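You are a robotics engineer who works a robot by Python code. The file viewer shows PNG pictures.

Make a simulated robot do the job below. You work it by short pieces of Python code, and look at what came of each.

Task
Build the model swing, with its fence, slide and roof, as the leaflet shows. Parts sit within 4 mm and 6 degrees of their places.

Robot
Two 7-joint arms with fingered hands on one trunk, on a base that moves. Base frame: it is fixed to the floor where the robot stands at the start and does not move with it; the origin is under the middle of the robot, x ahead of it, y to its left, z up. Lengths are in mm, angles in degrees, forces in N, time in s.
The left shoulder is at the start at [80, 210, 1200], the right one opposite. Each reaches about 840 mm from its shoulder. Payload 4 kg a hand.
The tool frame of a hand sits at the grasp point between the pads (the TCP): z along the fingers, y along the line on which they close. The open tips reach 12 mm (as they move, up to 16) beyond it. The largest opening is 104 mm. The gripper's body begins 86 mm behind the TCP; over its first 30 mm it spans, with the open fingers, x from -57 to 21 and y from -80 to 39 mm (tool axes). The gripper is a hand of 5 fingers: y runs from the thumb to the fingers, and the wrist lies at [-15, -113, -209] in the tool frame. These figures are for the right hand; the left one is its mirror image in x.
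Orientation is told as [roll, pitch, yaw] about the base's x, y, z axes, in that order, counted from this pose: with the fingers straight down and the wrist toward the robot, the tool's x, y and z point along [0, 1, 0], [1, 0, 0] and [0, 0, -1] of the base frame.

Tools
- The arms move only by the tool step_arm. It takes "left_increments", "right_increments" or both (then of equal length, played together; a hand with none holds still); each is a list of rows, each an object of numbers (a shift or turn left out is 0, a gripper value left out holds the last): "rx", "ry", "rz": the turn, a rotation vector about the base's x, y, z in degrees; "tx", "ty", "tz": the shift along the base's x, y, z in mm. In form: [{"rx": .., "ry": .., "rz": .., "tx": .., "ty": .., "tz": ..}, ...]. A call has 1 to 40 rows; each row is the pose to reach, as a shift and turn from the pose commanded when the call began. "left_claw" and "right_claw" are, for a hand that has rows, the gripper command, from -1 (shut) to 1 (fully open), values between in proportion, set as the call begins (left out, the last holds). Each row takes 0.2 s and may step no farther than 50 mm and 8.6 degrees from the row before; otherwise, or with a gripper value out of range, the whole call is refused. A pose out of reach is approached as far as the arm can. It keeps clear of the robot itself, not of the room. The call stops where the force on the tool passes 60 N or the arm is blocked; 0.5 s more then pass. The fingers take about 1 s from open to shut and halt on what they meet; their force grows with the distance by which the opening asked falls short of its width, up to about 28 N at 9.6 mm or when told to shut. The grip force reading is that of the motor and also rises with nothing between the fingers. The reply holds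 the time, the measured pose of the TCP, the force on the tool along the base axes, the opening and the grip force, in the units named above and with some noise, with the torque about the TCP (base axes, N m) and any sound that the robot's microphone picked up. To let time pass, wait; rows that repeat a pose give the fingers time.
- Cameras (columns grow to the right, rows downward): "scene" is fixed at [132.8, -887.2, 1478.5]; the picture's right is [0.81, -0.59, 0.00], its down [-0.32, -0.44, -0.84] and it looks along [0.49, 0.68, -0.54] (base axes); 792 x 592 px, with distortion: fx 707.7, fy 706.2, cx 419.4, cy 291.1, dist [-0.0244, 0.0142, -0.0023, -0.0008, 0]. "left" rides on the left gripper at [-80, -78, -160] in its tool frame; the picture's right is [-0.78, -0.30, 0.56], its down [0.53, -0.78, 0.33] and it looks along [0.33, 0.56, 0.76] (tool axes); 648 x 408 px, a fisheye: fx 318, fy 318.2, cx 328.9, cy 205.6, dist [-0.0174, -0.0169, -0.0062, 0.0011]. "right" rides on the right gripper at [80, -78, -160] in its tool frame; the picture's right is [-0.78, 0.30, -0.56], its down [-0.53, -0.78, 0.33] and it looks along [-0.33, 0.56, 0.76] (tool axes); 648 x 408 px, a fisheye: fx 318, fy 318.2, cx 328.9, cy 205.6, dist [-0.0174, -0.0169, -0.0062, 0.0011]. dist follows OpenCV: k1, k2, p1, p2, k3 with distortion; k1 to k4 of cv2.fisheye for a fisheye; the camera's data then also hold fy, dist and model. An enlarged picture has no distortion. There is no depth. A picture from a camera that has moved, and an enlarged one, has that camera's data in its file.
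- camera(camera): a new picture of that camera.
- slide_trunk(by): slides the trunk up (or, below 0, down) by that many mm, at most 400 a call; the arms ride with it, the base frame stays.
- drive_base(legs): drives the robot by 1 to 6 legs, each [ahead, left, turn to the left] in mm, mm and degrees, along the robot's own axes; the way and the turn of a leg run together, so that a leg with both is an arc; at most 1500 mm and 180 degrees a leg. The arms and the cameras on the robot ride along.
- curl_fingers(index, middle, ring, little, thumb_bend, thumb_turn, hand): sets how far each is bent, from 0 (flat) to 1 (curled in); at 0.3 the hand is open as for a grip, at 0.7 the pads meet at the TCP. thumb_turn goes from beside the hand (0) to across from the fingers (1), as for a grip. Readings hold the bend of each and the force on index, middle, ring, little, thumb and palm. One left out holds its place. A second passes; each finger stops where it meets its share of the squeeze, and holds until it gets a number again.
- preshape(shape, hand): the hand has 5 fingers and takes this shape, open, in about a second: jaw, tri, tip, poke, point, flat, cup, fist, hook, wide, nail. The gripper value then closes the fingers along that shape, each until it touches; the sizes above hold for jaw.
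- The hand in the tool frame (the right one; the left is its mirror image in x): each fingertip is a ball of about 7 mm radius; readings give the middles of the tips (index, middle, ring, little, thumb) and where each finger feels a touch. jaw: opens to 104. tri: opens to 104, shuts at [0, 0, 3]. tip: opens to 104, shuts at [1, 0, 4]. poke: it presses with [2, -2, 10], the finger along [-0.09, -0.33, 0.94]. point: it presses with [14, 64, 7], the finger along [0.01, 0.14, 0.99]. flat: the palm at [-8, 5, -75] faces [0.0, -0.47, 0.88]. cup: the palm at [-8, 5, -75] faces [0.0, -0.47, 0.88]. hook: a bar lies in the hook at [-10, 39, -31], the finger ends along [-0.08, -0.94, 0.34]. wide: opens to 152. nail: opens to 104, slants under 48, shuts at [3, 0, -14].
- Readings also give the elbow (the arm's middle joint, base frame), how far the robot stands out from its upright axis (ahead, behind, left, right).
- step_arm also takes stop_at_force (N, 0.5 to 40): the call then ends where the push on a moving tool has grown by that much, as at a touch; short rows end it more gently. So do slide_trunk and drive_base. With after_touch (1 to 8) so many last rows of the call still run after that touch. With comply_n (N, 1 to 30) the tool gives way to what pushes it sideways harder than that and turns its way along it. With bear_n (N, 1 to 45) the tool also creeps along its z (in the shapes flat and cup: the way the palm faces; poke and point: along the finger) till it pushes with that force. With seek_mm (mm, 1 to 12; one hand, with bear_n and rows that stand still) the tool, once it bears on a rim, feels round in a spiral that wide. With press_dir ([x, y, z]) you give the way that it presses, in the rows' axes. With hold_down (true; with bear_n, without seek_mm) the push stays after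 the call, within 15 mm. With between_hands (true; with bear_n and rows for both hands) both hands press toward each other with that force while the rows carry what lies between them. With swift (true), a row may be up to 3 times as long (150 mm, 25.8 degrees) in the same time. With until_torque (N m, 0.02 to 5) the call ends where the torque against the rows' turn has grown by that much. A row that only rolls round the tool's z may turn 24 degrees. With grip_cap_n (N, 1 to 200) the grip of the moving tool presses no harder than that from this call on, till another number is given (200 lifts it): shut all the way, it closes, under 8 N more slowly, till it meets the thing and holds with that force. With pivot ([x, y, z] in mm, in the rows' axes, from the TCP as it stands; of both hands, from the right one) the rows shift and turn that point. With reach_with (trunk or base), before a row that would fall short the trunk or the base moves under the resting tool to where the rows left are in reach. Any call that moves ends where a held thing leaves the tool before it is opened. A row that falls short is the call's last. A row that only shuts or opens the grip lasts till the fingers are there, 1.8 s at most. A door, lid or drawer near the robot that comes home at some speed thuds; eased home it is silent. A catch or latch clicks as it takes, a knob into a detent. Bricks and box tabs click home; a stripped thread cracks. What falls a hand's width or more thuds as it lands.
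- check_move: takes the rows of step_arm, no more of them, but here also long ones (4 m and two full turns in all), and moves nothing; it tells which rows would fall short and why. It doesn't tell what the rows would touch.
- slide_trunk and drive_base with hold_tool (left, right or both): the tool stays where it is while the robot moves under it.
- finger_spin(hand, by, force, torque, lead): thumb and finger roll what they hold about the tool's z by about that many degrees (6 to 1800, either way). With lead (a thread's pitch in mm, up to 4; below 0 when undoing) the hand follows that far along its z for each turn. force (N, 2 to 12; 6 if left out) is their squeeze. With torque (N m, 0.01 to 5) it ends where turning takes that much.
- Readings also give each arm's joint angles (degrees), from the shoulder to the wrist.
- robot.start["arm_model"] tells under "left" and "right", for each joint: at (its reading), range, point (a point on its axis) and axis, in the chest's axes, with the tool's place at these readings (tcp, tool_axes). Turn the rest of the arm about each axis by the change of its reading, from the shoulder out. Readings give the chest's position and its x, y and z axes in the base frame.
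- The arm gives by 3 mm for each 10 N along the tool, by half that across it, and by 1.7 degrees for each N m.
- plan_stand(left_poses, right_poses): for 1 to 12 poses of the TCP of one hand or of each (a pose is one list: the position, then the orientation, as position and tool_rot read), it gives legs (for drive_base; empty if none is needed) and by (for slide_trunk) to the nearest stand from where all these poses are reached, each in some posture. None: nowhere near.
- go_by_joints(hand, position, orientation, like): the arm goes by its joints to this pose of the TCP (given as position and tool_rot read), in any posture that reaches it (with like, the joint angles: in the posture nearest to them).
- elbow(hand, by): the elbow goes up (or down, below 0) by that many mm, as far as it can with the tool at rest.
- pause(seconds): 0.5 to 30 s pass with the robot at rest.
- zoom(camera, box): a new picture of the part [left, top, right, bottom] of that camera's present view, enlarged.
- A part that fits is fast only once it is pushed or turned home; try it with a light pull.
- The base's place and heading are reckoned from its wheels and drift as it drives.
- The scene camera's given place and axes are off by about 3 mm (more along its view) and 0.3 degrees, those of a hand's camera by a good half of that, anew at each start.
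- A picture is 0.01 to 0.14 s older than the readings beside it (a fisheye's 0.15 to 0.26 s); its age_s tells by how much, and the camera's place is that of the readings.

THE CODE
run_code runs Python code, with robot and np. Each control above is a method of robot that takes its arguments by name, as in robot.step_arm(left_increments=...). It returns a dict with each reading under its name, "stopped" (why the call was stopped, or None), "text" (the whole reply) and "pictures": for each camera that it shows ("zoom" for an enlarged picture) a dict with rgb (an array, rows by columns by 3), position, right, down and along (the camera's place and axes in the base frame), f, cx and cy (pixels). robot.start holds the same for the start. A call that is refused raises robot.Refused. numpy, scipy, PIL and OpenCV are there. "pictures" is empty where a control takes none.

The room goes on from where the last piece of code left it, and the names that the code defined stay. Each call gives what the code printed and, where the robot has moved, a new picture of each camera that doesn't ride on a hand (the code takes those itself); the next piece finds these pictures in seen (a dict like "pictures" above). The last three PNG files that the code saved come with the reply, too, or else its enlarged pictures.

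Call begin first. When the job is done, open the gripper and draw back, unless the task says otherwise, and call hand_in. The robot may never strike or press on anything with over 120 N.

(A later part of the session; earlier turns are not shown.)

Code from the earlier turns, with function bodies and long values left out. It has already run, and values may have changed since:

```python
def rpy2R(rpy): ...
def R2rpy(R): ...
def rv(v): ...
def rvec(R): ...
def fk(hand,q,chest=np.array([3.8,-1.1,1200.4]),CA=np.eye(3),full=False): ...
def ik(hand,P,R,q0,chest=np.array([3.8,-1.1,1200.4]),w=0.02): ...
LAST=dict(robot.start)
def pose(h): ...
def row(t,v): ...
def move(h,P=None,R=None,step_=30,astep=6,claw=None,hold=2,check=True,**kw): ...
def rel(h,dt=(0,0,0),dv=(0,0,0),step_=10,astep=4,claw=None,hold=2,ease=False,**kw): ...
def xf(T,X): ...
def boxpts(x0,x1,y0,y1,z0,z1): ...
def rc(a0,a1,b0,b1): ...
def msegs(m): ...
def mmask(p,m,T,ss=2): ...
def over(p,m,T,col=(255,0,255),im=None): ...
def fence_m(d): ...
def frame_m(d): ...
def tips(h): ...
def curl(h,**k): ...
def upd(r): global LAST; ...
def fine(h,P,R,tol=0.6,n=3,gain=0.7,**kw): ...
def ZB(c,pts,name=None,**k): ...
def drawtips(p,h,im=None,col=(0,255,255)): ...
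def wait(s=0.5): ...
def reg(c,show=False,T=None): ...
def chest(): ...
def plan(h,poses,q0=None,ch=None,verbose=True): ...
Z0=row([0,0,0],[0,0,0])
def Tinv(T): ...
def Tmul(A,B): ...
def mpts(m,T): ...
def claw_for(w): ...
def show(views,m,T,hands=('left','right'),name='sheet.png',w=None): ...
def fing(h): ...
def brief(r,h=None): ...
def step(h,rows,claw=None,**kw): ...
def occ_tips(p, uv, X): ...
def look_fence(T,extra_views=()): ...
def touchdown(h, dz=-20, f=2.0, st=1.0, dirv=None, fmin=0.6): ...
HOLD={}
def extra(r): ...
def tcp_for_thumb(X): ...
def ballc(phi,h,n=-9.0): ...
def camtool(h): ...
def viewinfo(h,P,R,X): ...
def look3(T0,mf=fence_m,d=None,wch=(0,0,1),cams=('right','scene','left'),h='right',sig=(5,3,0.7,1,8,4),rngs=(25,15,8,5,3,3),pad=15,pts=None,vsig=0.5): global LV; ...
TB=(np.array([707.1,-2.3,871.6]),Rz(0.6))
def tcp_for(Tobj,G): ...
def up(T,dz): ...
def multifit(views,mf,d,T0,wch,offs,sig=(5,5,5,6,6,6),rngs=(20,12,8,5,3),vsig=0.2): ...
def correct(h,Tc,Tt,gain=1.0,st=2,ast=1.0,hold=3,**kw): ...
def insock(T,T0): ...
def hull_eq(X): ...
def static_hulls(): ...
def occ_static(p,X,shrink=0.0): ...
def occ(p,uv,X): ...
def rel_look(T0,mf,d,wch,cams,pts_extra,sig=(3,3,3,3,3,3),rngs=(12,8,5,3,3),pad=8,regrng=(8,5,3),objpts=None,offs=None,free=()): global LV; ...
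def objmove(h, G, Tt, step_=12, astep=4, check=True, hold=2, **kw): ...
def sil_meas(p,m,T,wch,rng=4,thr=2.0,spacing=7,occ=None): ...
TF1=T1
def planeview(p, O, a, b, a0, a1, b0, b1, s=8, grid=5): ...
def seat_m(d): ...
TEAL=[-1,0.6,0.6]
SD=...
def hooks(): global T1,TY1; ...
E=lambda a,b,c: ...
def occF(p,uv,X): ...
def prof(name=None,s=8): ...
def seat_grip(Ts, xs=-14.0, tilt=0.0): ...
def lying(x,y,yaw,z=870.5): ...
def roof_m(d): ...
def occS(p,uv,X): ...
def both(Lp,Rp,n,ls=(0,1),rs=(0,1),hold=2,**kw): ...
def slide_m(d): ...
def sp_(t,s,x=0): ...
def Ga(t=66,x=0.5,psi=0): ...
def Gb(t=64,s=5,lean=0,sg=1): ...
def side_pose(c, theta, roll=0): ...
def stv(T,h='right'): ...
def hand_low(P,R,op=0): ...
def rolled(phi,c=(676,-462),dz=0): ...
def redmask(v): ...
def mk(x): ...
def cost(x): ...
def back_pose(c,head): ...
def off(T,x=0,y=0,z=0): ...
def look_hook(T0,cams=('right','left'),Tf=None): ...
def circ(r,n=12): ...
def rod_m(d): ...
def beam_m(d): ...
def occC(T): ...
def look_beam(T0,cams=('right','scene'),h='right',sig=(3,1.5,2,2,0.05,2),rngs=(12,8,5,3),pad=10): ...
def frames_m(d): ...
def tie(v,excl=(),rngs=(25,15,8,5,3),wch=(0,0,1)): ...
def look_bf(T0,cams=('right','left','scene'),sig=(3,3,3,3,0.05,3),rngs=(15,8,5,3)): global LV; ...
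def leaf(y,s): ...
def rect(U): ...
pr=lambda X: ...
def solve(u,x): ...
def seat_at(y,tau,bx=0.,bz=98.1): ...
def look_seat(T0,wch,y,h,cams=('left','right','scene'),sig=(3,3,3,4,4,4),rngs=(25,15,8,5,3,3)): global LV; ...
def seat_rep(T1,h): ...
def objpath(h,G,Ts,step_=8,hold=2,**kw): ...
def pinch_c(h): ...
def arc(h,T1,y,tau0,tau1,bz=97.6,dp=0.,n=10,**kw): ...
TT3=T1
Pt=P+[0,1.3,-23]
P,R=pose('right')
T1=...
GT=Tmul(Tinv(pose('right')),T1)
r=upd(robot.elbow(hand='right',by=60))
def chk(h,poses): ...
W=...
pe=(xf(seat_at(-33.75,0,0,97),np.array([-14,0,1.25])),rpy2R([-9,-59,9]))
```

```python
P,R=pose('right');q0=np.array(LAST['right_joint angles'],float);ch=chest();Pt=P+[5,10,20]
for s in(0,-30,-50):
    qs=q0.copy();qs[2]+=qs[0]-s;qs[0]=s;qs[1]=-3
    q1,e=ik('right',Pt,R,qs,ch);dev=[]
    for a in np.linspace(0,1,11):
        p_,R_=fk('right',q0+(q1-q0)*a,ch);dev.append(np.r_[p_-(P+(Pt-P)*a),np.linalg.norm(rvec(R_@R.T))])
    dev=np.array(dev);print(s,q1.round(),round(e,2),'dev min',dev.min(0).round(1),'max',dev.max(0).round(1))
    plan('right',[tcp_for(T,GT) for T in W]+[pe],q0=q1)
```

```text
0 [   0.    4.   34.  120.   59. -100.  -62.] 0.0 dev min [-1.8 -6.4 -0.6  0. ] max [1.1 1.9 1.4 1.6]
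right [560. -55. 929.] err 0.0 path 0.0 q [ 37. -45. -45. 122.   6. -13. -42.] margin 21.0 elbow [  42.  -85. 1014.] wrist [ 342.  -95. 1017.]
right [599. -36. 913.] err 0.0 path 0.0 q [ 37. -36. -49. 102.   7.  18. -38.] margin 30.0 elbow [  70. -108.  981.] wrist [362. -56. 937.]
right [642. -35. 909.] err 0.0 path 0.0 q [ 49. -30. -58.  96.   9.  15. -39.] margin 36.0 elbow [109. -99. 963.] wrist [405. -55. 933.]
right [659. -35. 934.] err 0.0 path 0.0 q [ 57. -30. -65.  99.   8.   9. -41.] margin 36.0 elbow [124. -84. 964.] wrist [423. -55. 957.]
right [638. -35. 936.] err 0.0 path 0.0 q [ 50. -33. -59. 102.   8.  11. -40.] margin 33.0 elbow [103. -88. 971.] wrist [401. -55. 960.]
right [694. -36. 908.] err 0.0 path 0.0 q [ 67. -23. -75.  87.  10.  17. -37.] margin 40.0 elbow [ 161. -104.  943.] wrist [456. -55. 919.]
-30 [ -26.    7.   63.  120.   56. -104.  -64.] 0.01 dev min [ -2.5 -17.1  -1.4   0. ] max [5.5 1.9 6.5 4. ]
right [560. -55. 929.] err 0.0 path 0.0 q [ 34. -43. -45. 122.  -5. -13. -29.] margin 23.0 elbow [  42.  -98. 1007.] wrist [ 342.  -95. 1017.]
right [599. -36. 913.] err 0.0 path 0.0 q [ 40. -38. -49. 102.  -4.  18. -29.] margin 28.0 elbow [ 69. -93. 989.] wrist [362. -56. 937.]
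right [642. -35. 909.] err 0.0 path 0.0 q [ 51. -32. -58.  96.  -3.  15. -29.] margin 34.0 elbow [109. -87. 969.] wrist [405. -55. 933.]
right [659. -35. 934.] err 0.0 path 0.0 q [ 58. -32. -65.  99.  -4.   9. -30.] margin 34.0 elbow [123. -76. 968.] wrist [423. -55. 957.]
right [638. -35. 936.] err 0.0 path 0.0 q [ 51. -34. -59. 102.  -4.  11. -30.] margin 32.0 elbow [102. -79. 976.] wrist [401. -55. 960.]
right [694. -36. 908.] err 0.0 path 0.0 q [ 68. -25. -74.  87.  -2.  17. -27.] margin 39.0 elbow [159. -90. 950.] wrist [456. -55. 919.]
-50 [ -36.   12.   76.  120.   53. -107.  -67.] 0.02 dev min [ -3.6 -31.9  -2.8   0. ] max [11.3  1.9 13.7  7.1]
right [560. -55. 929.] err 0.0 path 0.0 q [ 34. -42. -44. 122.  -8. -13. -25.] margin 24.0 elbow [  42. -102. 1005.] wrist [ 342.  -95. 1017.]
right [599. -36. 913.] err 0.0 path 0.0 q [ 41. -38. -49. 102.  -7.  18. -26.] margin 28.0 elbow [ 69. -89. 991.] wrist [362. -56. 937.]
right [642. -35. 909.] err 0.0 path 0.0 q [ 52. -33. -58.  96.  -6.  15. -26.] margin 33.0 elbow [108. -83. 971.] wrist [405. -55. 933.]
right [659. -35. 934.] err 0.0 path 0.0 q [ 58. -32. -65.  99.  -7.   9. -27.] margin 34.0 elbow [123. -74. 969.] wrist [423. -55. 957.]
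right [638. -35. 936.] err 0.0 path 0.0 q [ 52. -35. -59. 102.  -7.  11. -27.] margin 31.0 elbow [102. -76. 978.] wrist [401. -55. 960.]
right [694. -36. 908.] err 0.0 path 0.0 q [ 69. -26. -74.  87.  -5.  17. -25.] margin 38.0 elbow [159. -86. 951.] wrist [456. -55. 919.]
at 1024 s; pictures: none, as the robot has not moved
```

```python
qs=np.array([-26,7,63,120,56,-104,-64.])
r=upd(robot.go_by_joints(hand='right',position=[float(a) for a in Pt],orientation=[float(a) for a in R2rpy(R)],like=[float(a) for a in qs]));extra(r);wait()
print(pose('right')[0],LAST['right_elbow'],LAST['right_joint angles']);fing('right')
chk('right',[tcp_for(T,GT) for T in W]+[pe])
```

```text
[ 545.1 -193.3  953.7] [239.4, -187.8, 919.2] [-20.9, 5.4, 56.4, 120.6, 57.6, -101.7, -62.6]
  tips [[8.9, 7.5, 4.0], [-8.6, 6.1, 3.4], [0.8, -7.5, 3.4]] w 0.1 gf 2.7 ff [1.1, 1.2, 0.0, 0.0, 2.4, 0.0] touch [[10.2, 2.1, 4.4], [-7.6, 0.2, 3.7], None, None, [-0.4, -1.6, 3.2]]
right hand would fall short: row 2 (row 2: the arm would meet the robot's body; short by 39.0 mm and 15.0 degrees; another posture of the arm reaches the last pose; with reach_with the robot looks for a place from which the rows are in reach)
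at 1029 s; pictures: scene
```

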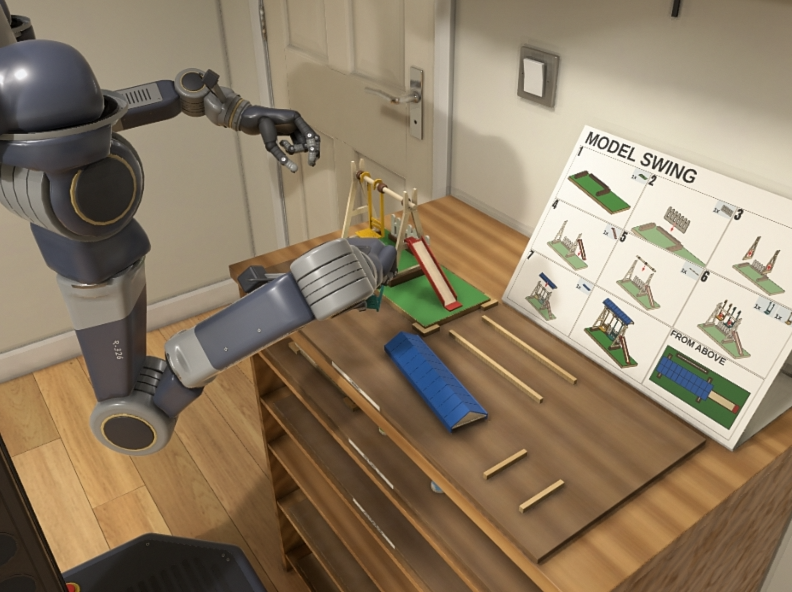

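```python
tail=[tcp_for(T,GT) for T in W[1:]]+[pe]
for pre in ([((530,-60,945),(0,-12,5)),((535,30,940),(0,-15,-8)),((565,-10,925),(-3,-45,2))],
            [((520,-60,940),(0,-8,0)),((515,80,935),(0,-10,-12)),((565,-20,922),(-5,-54,5))],
            [((560,-120,950),(0,-15,10)),((575,-40,935),(0,-20,0))]):
    ps=[(np.array(p,float),rpy2R(e)) for p,e in pre];chk('right',ps+tail)
print('solutions at W0/W1')
for Tw in W[:2]:
    p,R_=tcp_for(Tw,GT)
    for qs in([-51,-16,-5,104,-95,-57,94],[-51,-16,-5,104,85,57,-86],[-30,-20,0,110,-80,-40,70]):
        q1,e=ik('right',p,R_,np.array(qs,float),chest());print(q1.round(),round(e,1),fk('right',q1,chest(),full=True)[2][3].round())
```

```text
every row is in reach
every row is in reach
every row is in reach
solutions at W0/W1
[-54. -22.   7. 122. -59. -46.  58.] 0.0 [ 147. -314.  949.]
[ -54.  -22.    7.  122.  121.   46. -122.] 0.0 [ 147. -314.  949.]
[-38. -22.  -4. 122. -59. -41.  54.] 0.0 [ 124. -290.  948.]
[-49. -15.   1. 102. -97. -47.  92.] 0.0 [ 164. -281.  934.]
[-49. -15.   1. 102.  83.  47. -88.] 0.0 [ 163. -281.  934.]
[-40. -15.  -6. 102. -99. -45.  93.] 0.0 [ 153. -271.  934.]
at 1029 s; pictures: scene
```

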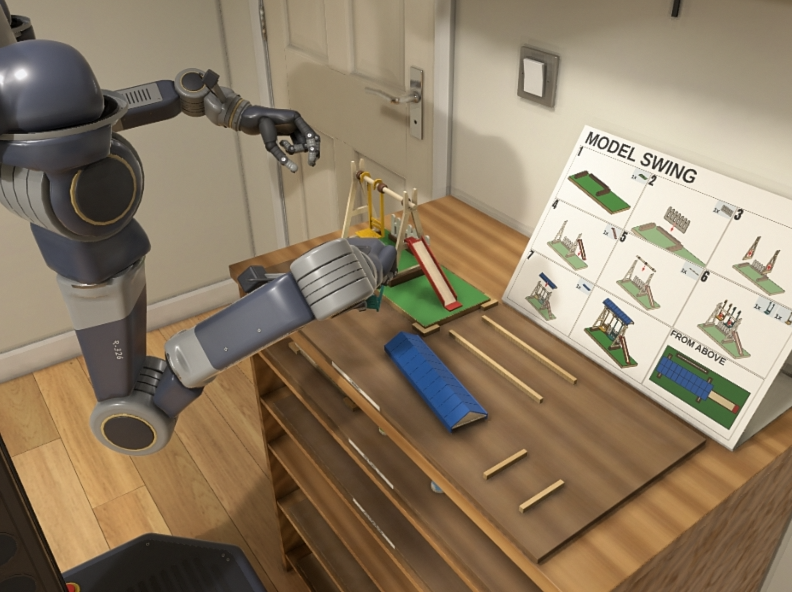

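```python
for p,e in [((530,-60,945),(0,-12,5)),((535,30,940),(0,-15,-8)),((565,-10,925),(-3,-45,2))]:
    move('right',np.array(p,float),rpy2R(e),step_=25,astep=7,hold=0)
objmove('right',GT,W[1],step_=14,astep=5);wait();fing('right');print(LAST['right_elbow'],LAST['right_joint angles'])
T1=look_seat(Tmul(pose('right'),GT),TEAL,-34,'right',cams=('right','left','scene'))
```

```text
pose error [-0.4 -2.7 -0.5] [0.21 0.01 0.01]
  tips [[8.9, 7.5, 4.0], [-8.6, 6.1, 3.4], [0.8, -7.5, 3.4]] w 0.1 gf 3.3 ff [1.1, 1.2, 0.0, 0.1, 2.3, 0.0] touch [[9.8, 1.7, 2.7], [-8.2, -0.5, 4.1], None, None, [-0.2, -2.0, 3.7]]
[174.5, -292.2, 933.6] [-59.9, -14.7, 8.2, 102.0, -93.9, -50.4, 90.4]
   right off [-0.   0.1 -0. ] n 0 e 9.00
   left off [-1.  -0.1  0.1] n 59 e 0.29
   scene off [-0.1  0.5 -0.1] n 84 e 0.26
pos [612.05 -35.62 903.14] rpy [ 0.24 37.98  0.44] {}
  n,res [(82, 0.85), (177, 0.33), (157, 0.36)] vs [[-0.1, -0.1, -0.7], [-0.1, -0.1, 0.3], [0.3, 0.2, 0.4]]
  beam in seat at hooks [[13.1, 138.4], [13.2, 138.6]] hook y -33.4 plate y -32.8 tau 38.0 yaxis [0.01 1.   0.  ]
  tips [[-13.2, 10.1, 8.4], [-14.5, -7.4, 8.5], [-13.1, 0.7, -5.8]] hand [ -9.5 -55.5   9.3]
at 1038 s; pictures: scene, sheet.png
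```

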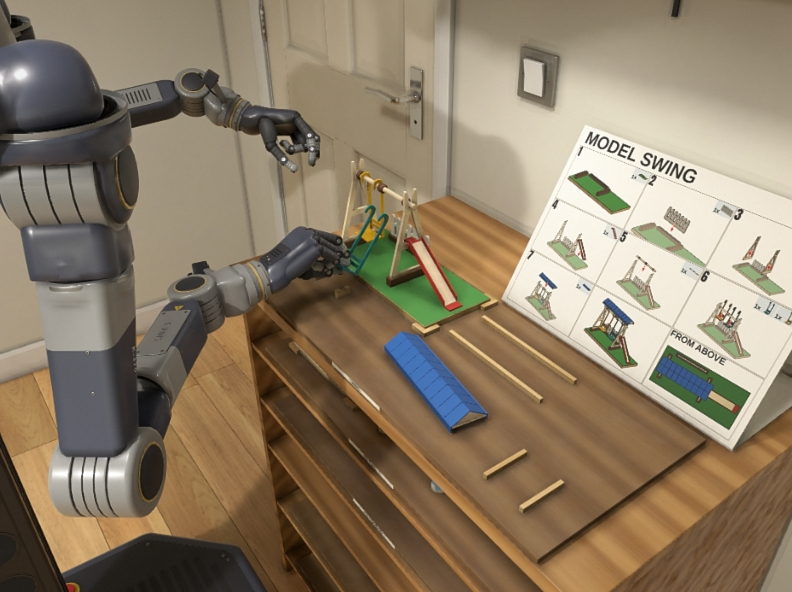

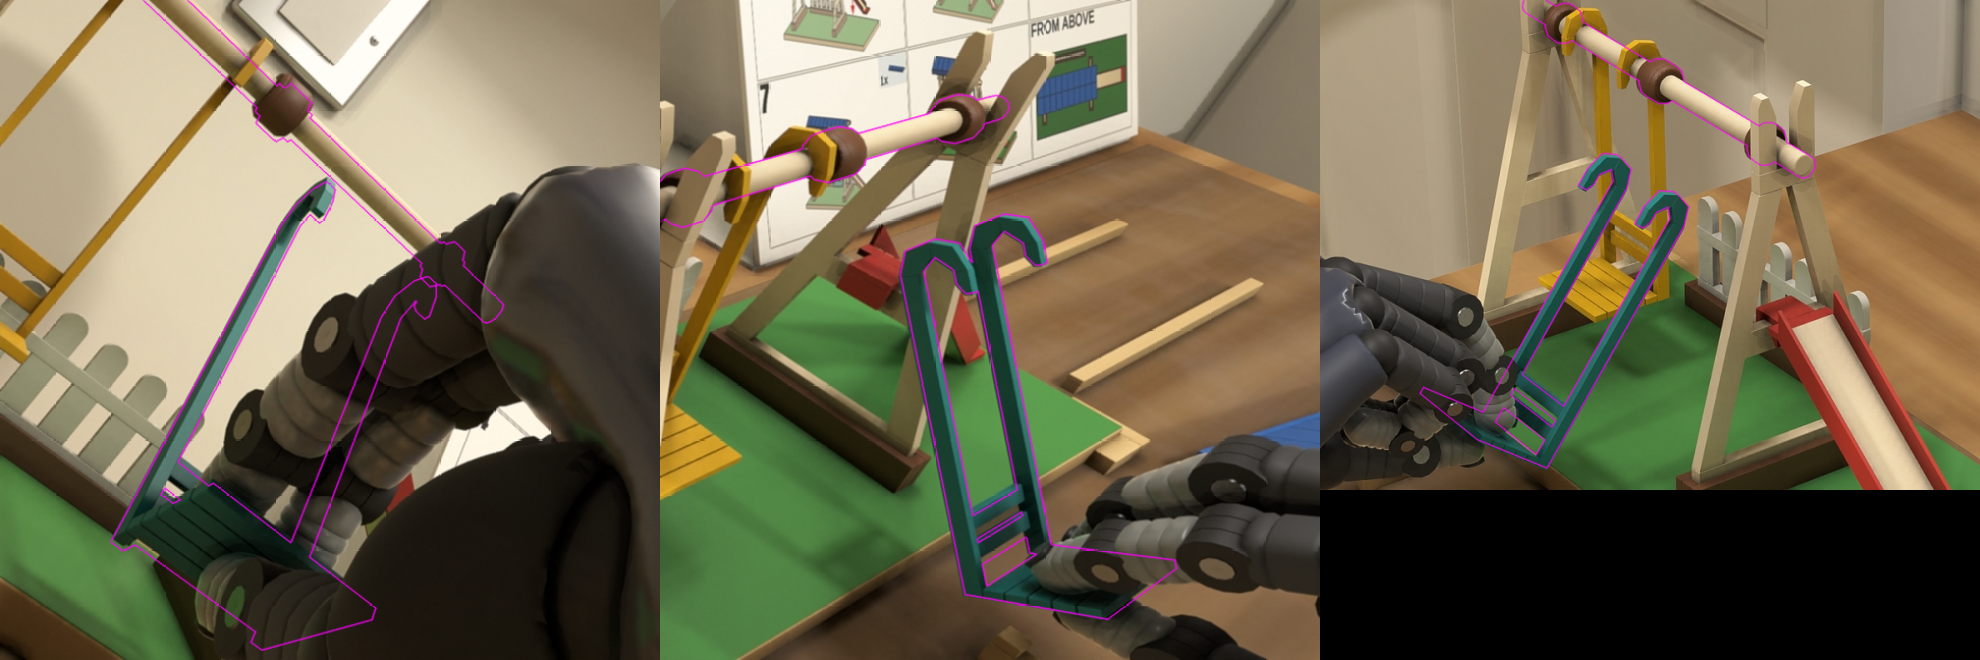

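```python
GT=Tmul(Tinv(pose('right')),T1)
P,R=pose('right');ct=(pinch_c('right')-P)@R;Rn=rv(TB[1][:,1]*-3)@R;Pe=xf(seat_at(-33.75,3.5,0,96.8),np.array([-15,0.7,1.3]))-Rn@ct
for nm,b in(('ring PIP',(-25,28,-33)),('little PIP',(-42,28,-43)),('little DIP',(-42,0,-45))):
    w=xf(Tinv(TF1),Pe+Rn@np.array(b,float));print(nm,w.round(1),'gap in x',(-(40-0.273*(w[2]-17))-w[0]-8).round(1))
r=objpath('right',GT,[seat_at(-33.75,37.5,-5,128),seat_at(-33.75,37.5,-19,116),seat_at(-33.75,37.5,-19,86),seat_at(-33.75,37.5,-12,81),seat_at(-33.75,37.5,-3,82)],step_=6,stop_at_force=3);wait();fing('right')
T1=look_seat(Tmul(pose('right'),GT),TEAL,-34,'right',cams=('right','left','scene'))
```

```text
ring PIP [-37.7  20.7  82.7] gap in x 7.7
little PIP [-46.1   4.2  89.4] gap in x 17.9
little DIP [-62.2   1.8  66.5] gap in x 27.7
  tips [[8.9, 7.5, 4.0], [-8.6, 6.1, 3.4], [0.8, -7.5, 3.4]] w 0.1 gf 3.1 ff [1.1, 1.2, 0.0, 0.0, 2.3, 0.1] touch [[10.2, 1.8, 3.6], [-7.8, 0.2, 3.9], None, None, [-0.4, -1.5, 3.8]]
   right off [ 0.4  0.9 -0.1] n 1 e 0.74
   left off [-1.1 -0.  -0. ] n 64 e 0.28
   scene off [-0.2  0.4 -0.1] n 49 e 0.18
pos [660.33 -35.95 937.45] rpy [ 0.31 37.32  1.01] {}
  n,res [(68, 0.52), (169, 0.78), (158, 0.32)] vs [[-0.0, 0.2, -0.9], [-0.2, -0.3, 0.5], [0.2, 0.1, 0.3]]
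  beam in seat at hooks [[-2.7, 81.8], [-2.9, 81.8]] hook y -33.8 plate y -33.7 tau 37.3 yaxis [-0.  1.  0.]
  tips [[-13.4, 9.8, 8.3], [-14.7, -7.7, 8.4], [-13.4, 0.4, -5.9]] hand [ -9.5 -56.2  10. ]
at 1042 s; pictures: scene, sheet.png
```

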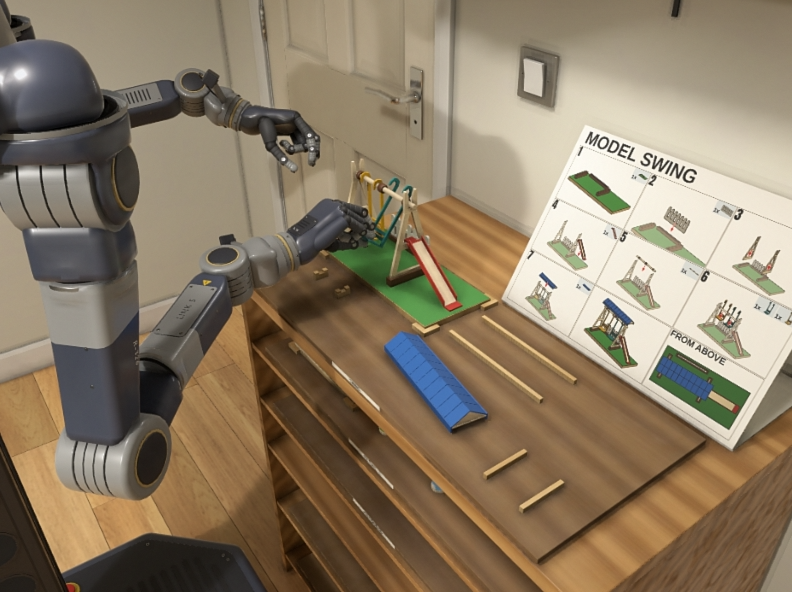

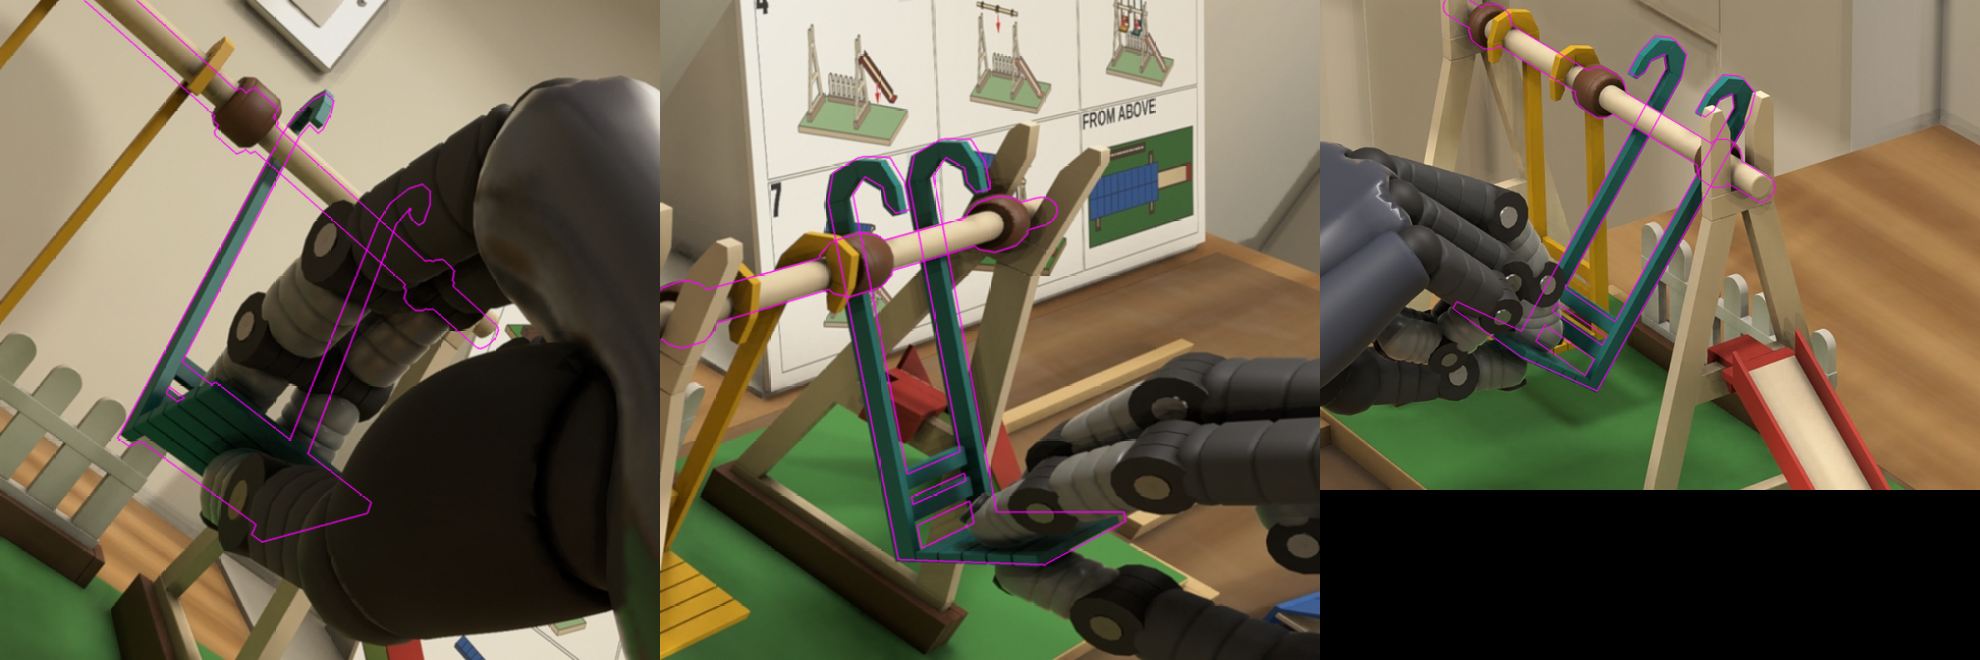

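```python
GT=Tmul(Tinv(pose('right')),T1)
r=objpath('right',GT,[seat_at(-33.75,37.3,1.5,84),seat_at(-33.75,37.3,1.2,92),seat_at(-33.75,37.3,0.5,96.0)],step_=2,stop_at_force=2.5);wait();fing('right');print(LAST['right_mean force'])
T1=look_seat(Tmul(pose('right'),GT),TEAL,-34,'right',cams=('right','left','scene'))
```

```text
tips [[8.9, 7.5, 4.0], [-8.6, 6.1, 3.4], [0.8, -7.5, 3.4]] w 0.1 gf 3.2 ff [1.1, 1.3, 0.0, 0.0, 2.3, 0.1] touch [[10.1, 1.3, 2.8], [-8.3, -0.1, 3.1], None, None, [-0.4, -2.3, 3.7]]
[0.32, -0.05, 0.1]
   right off [0.2 0.5 0.1] n 0 e 9.00
   left off [-1.1 -0.2 -0. ] n 58 e 0.18
   scene off [-0.   0.5 -0.1] n 60 e 0.26
pos [649.44 -35.68 928.  ] rpy [-0.11 37.34  0.54] {}
  n,res [(70, 0.72), (164, 0.74), (152, 0.37)] vs [[-0.1, 0.1, -0.7], [-0.1, -0.2, 0.4], [0.2, 0.1, 0.3]]
  beam in seat at hooks [[0.0, 95.9], [0.1, 95.9]] hook y -33.2 plate y -33.3 tau 37.3 yaxis [-0.  1. -0.]
  tips [[-13.3, 10.8, 9.3], [-14.5, -6.7, 9.3], [-13.2, 1.4, -5.0]] hand [-10.1 -56.4  10.1]
at 1046 s; pictures: scene, sheet.png
```

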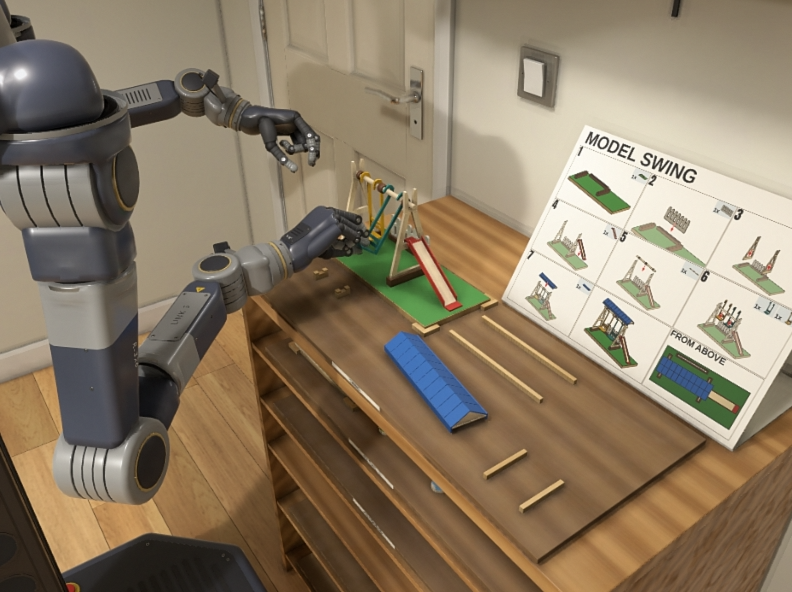

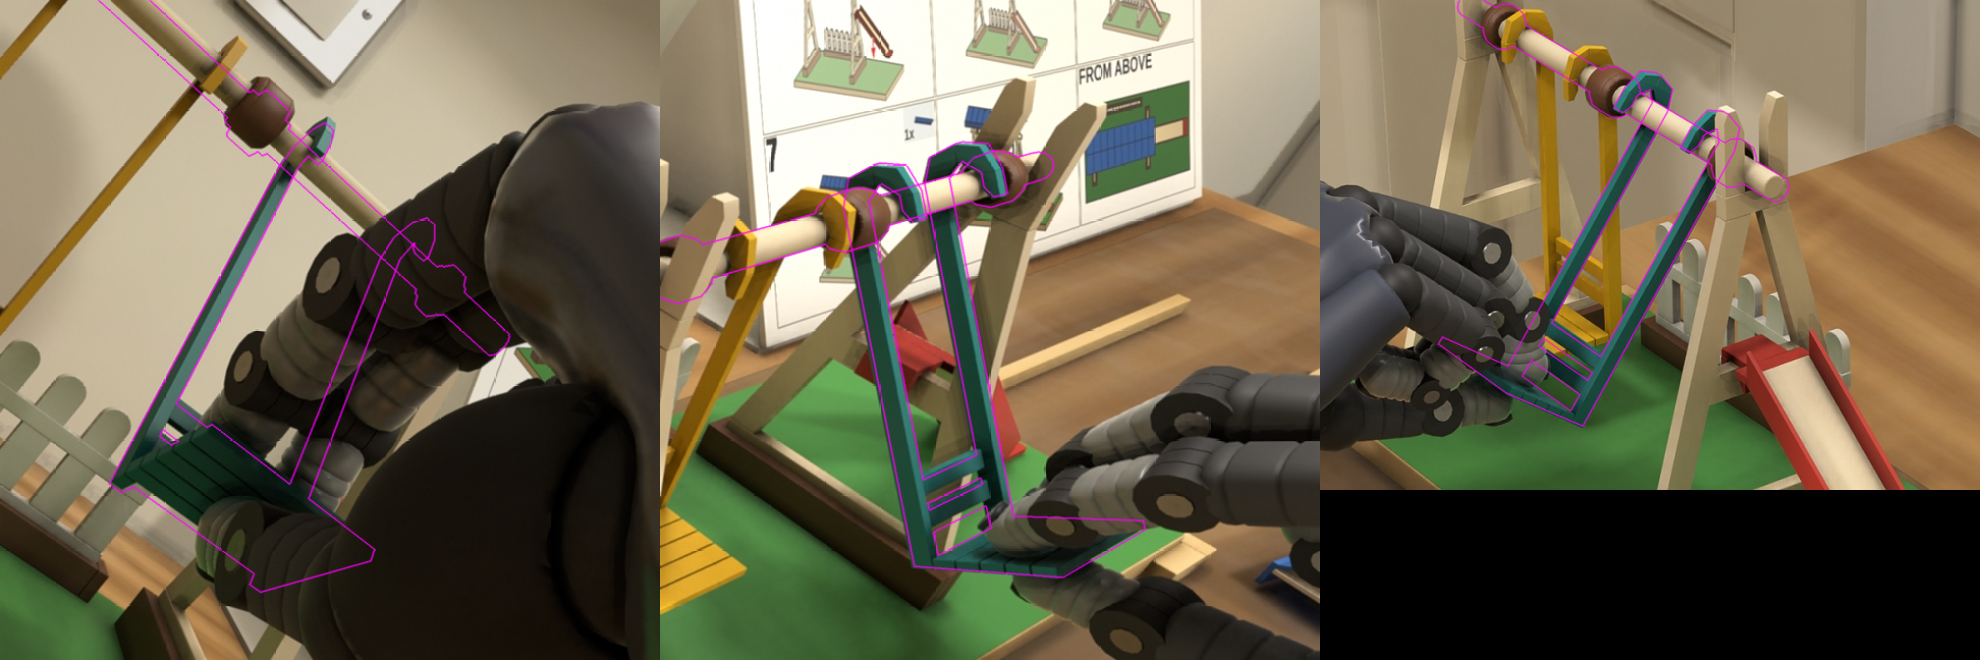

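```python
import inspect
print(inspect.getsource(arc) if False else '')
r=arc('right',T1,-33.75,37.3,13,bz=96.6,dp=-2,n=12,stop_at_force=3)
wait()
T1=look_seat(seat_at(-33.75,13,0,96.8),TEAL,-34,'right',cams=('right','left','scene'))
print(T1[0],R2rpy(T1[1]))
```

```text
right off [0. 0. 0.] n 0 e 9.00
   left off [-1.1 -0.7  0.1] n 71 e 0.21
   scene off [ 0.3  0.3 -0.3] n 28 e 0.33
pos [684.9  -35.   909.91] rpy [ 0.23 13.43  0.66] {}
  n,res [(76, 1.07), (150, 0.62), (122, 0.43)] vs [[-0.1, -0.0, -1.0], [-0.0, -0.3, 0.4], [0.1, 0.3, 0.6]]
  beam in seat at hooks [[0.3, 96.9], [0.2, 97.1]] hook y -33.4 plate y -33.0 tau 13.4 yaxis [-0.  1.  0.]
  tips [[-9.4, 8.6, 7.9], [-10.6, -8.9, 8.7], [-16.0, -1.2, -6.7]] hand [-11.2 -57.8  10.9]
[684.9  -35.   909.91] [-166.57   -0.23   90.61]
at 1049 s; pictures: scene, sheet.png
```

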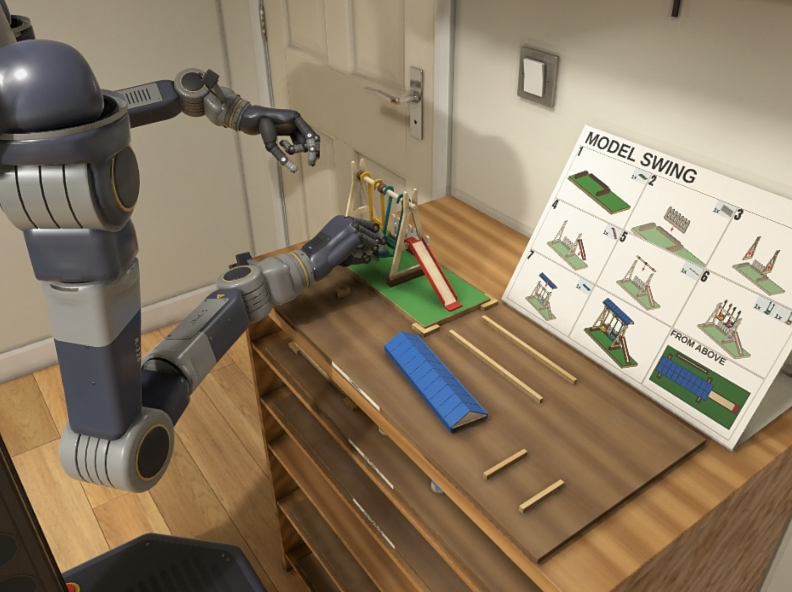

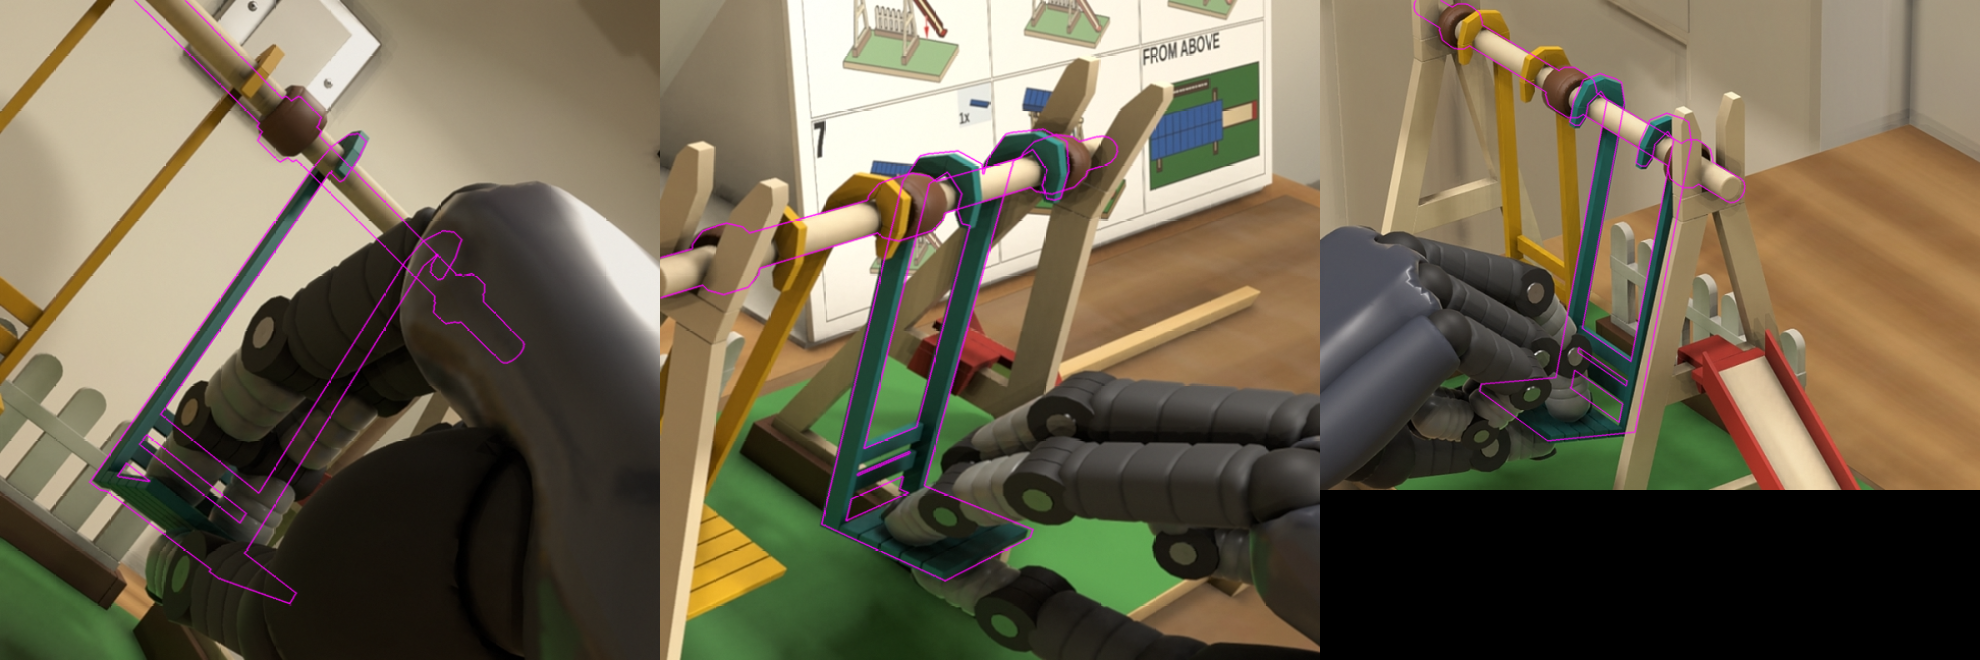

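```python
r=arc('right',T1,-33.75,13.4,3.5,bz=96.8,n=6,stop_at_force=3)
wait()
T1=look_seat(seat_at(-33.75,3.5,0,96.8),TEAL,-34,'right',cams=('right','left','scene'))
print(T1[0],R2rpy(T1[1]))
```

```text
right off [0. 0. 0.] n 0 e 9.00
   left off [ 0.  -0.7  0.6] n 73 e 0.30
   scene off [ 0.6 -0.3  0.8] n 41 e 0.50
pos [701.53 -36.02 906.58] rpy [0.16 4.13 0.64] {}
  n,res [(33, 0.49), (146, 0.58), (93, 0.39)] vs [[0.1, 0.5, 0.1], [-0.3, -0.3, 0.2], [0.1, -0.3, -0.2]]
  beam in seat at hooks [[-0.9, 97.8], [-0.9, 97.9]] hook y -34.4 plate y -34.2 tau 4.1 yaxis [-0.  1.  0.]
  tips [[-8.1, 10.3, 9.5], [-9.2, -7.2, 10.4], [-16.8, 0.9, -5.9]] hand [-11.1 -58.   10.9]
[701.53 -36.02 906.58] [-175.87   -0.16   90.62]
at 1051 s; pictures: scene, sheet.png
```

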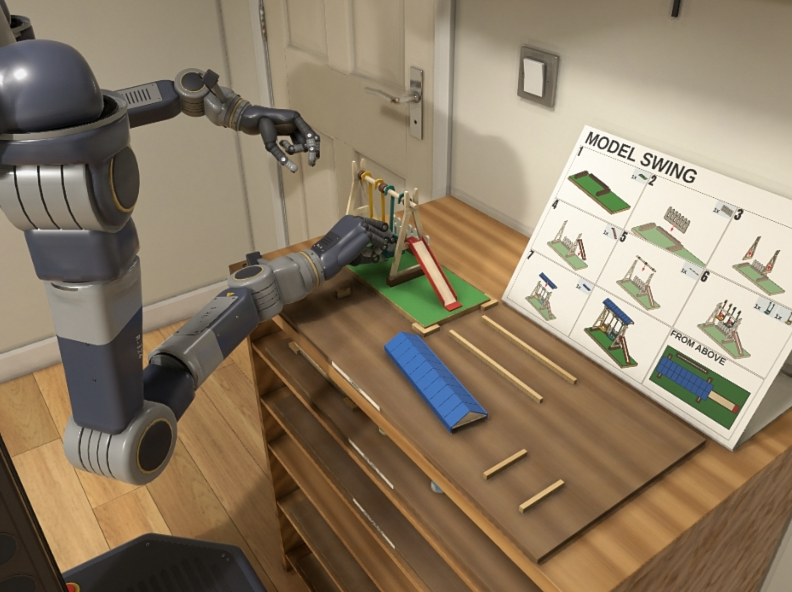

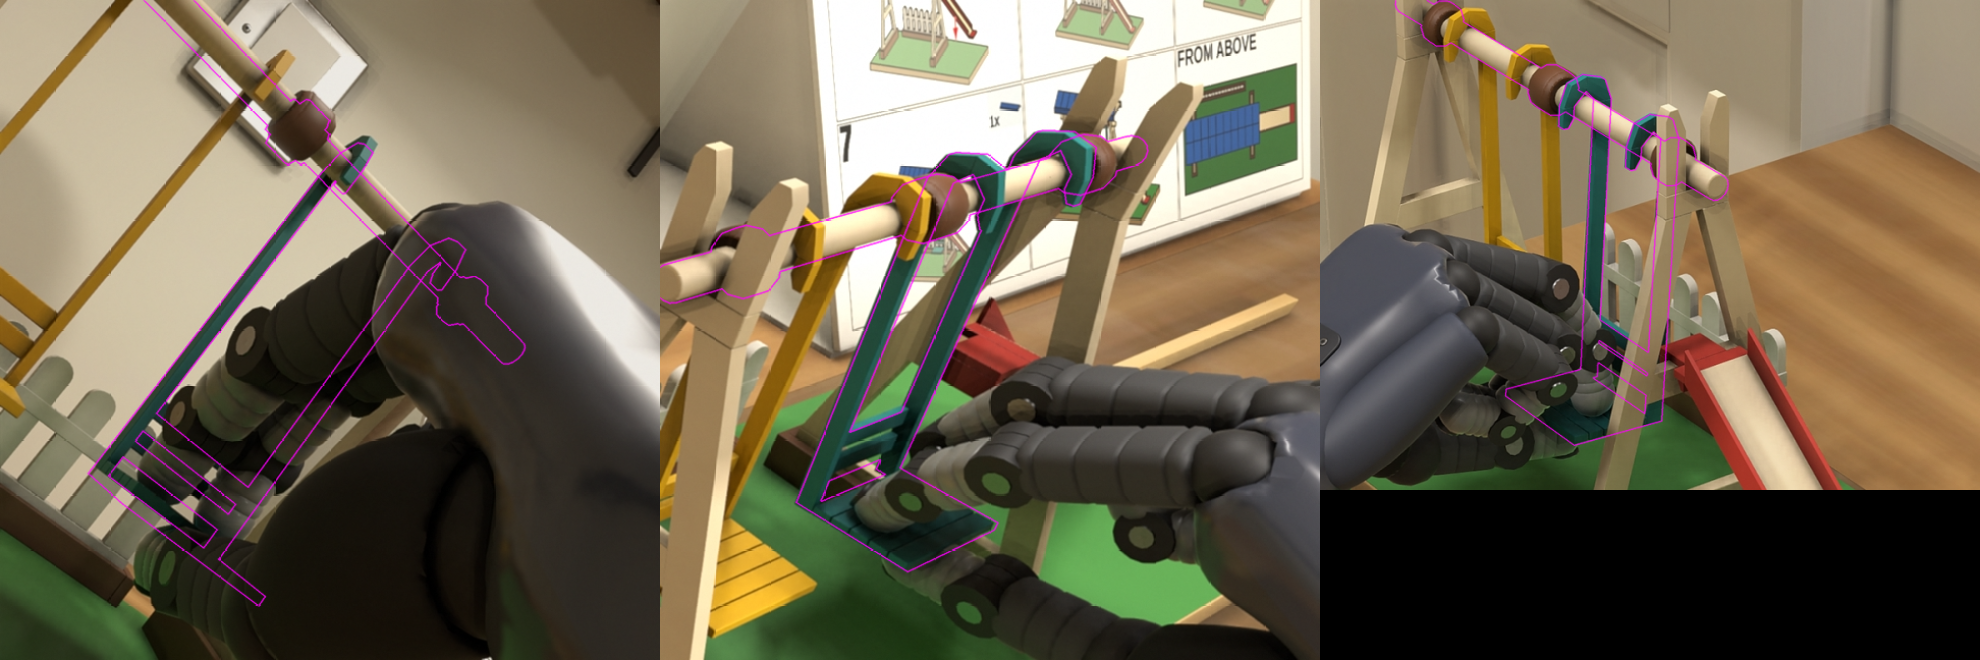

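```python
step('right',[Z0]*5,claw=claw_for(20)); HOLD['right']=False
rel('right',(-35,0,2),step_=5)
rel('right',(-30,0,10))
robot.pause(seconds=3); 
wait()
TTF=look_seat(seat_at(-33.75,0,0,97.2),TEAL,-34,'right',cams=('right','left','scene'))
print(TTF[0],R2rpy(TTF[1]))
print(pose('right')[0],R2rpy(pose('right')[1]))
```

```text
right off [0.2 0.5 0.1] n 0 e 9.00
   left off [-1.  -0.6  0. ] n 90 e 0.17
   scene off [-0.   0.3 -0.1] n 70 e 0.31
pos [710.02 -35.37 907.27] rpy [ 0.04 -1.08  0.79] {}
  n,res [(180, 1.41), (183, 0.63), (138, 0.55)] vs [[0.1, 0.1, -1.1], [-0.2, -0.2, 0.7], [0.1, 0.1, 0.4]]
  beam in seat at hooks [[-0.5, 97.0], [-0.6, 97.0]] hook y -33.7 plate y -33.6 tau -1.1 yaxis [-0.  1.  0.]
  tips [[-75.7, 10.2, 29.7], [-75.2, -6.4, 31.0], [-94.8, -0.4, 1.7]] hand [-11.  -58.   10.9]
[710.02 -35.37 907.27] [178.92  -0.04  90.79]
[621.6 -35.7 923.9] [-11.  -58.   10.9]
at 1061 s; pictures: scene, sheet.png
```

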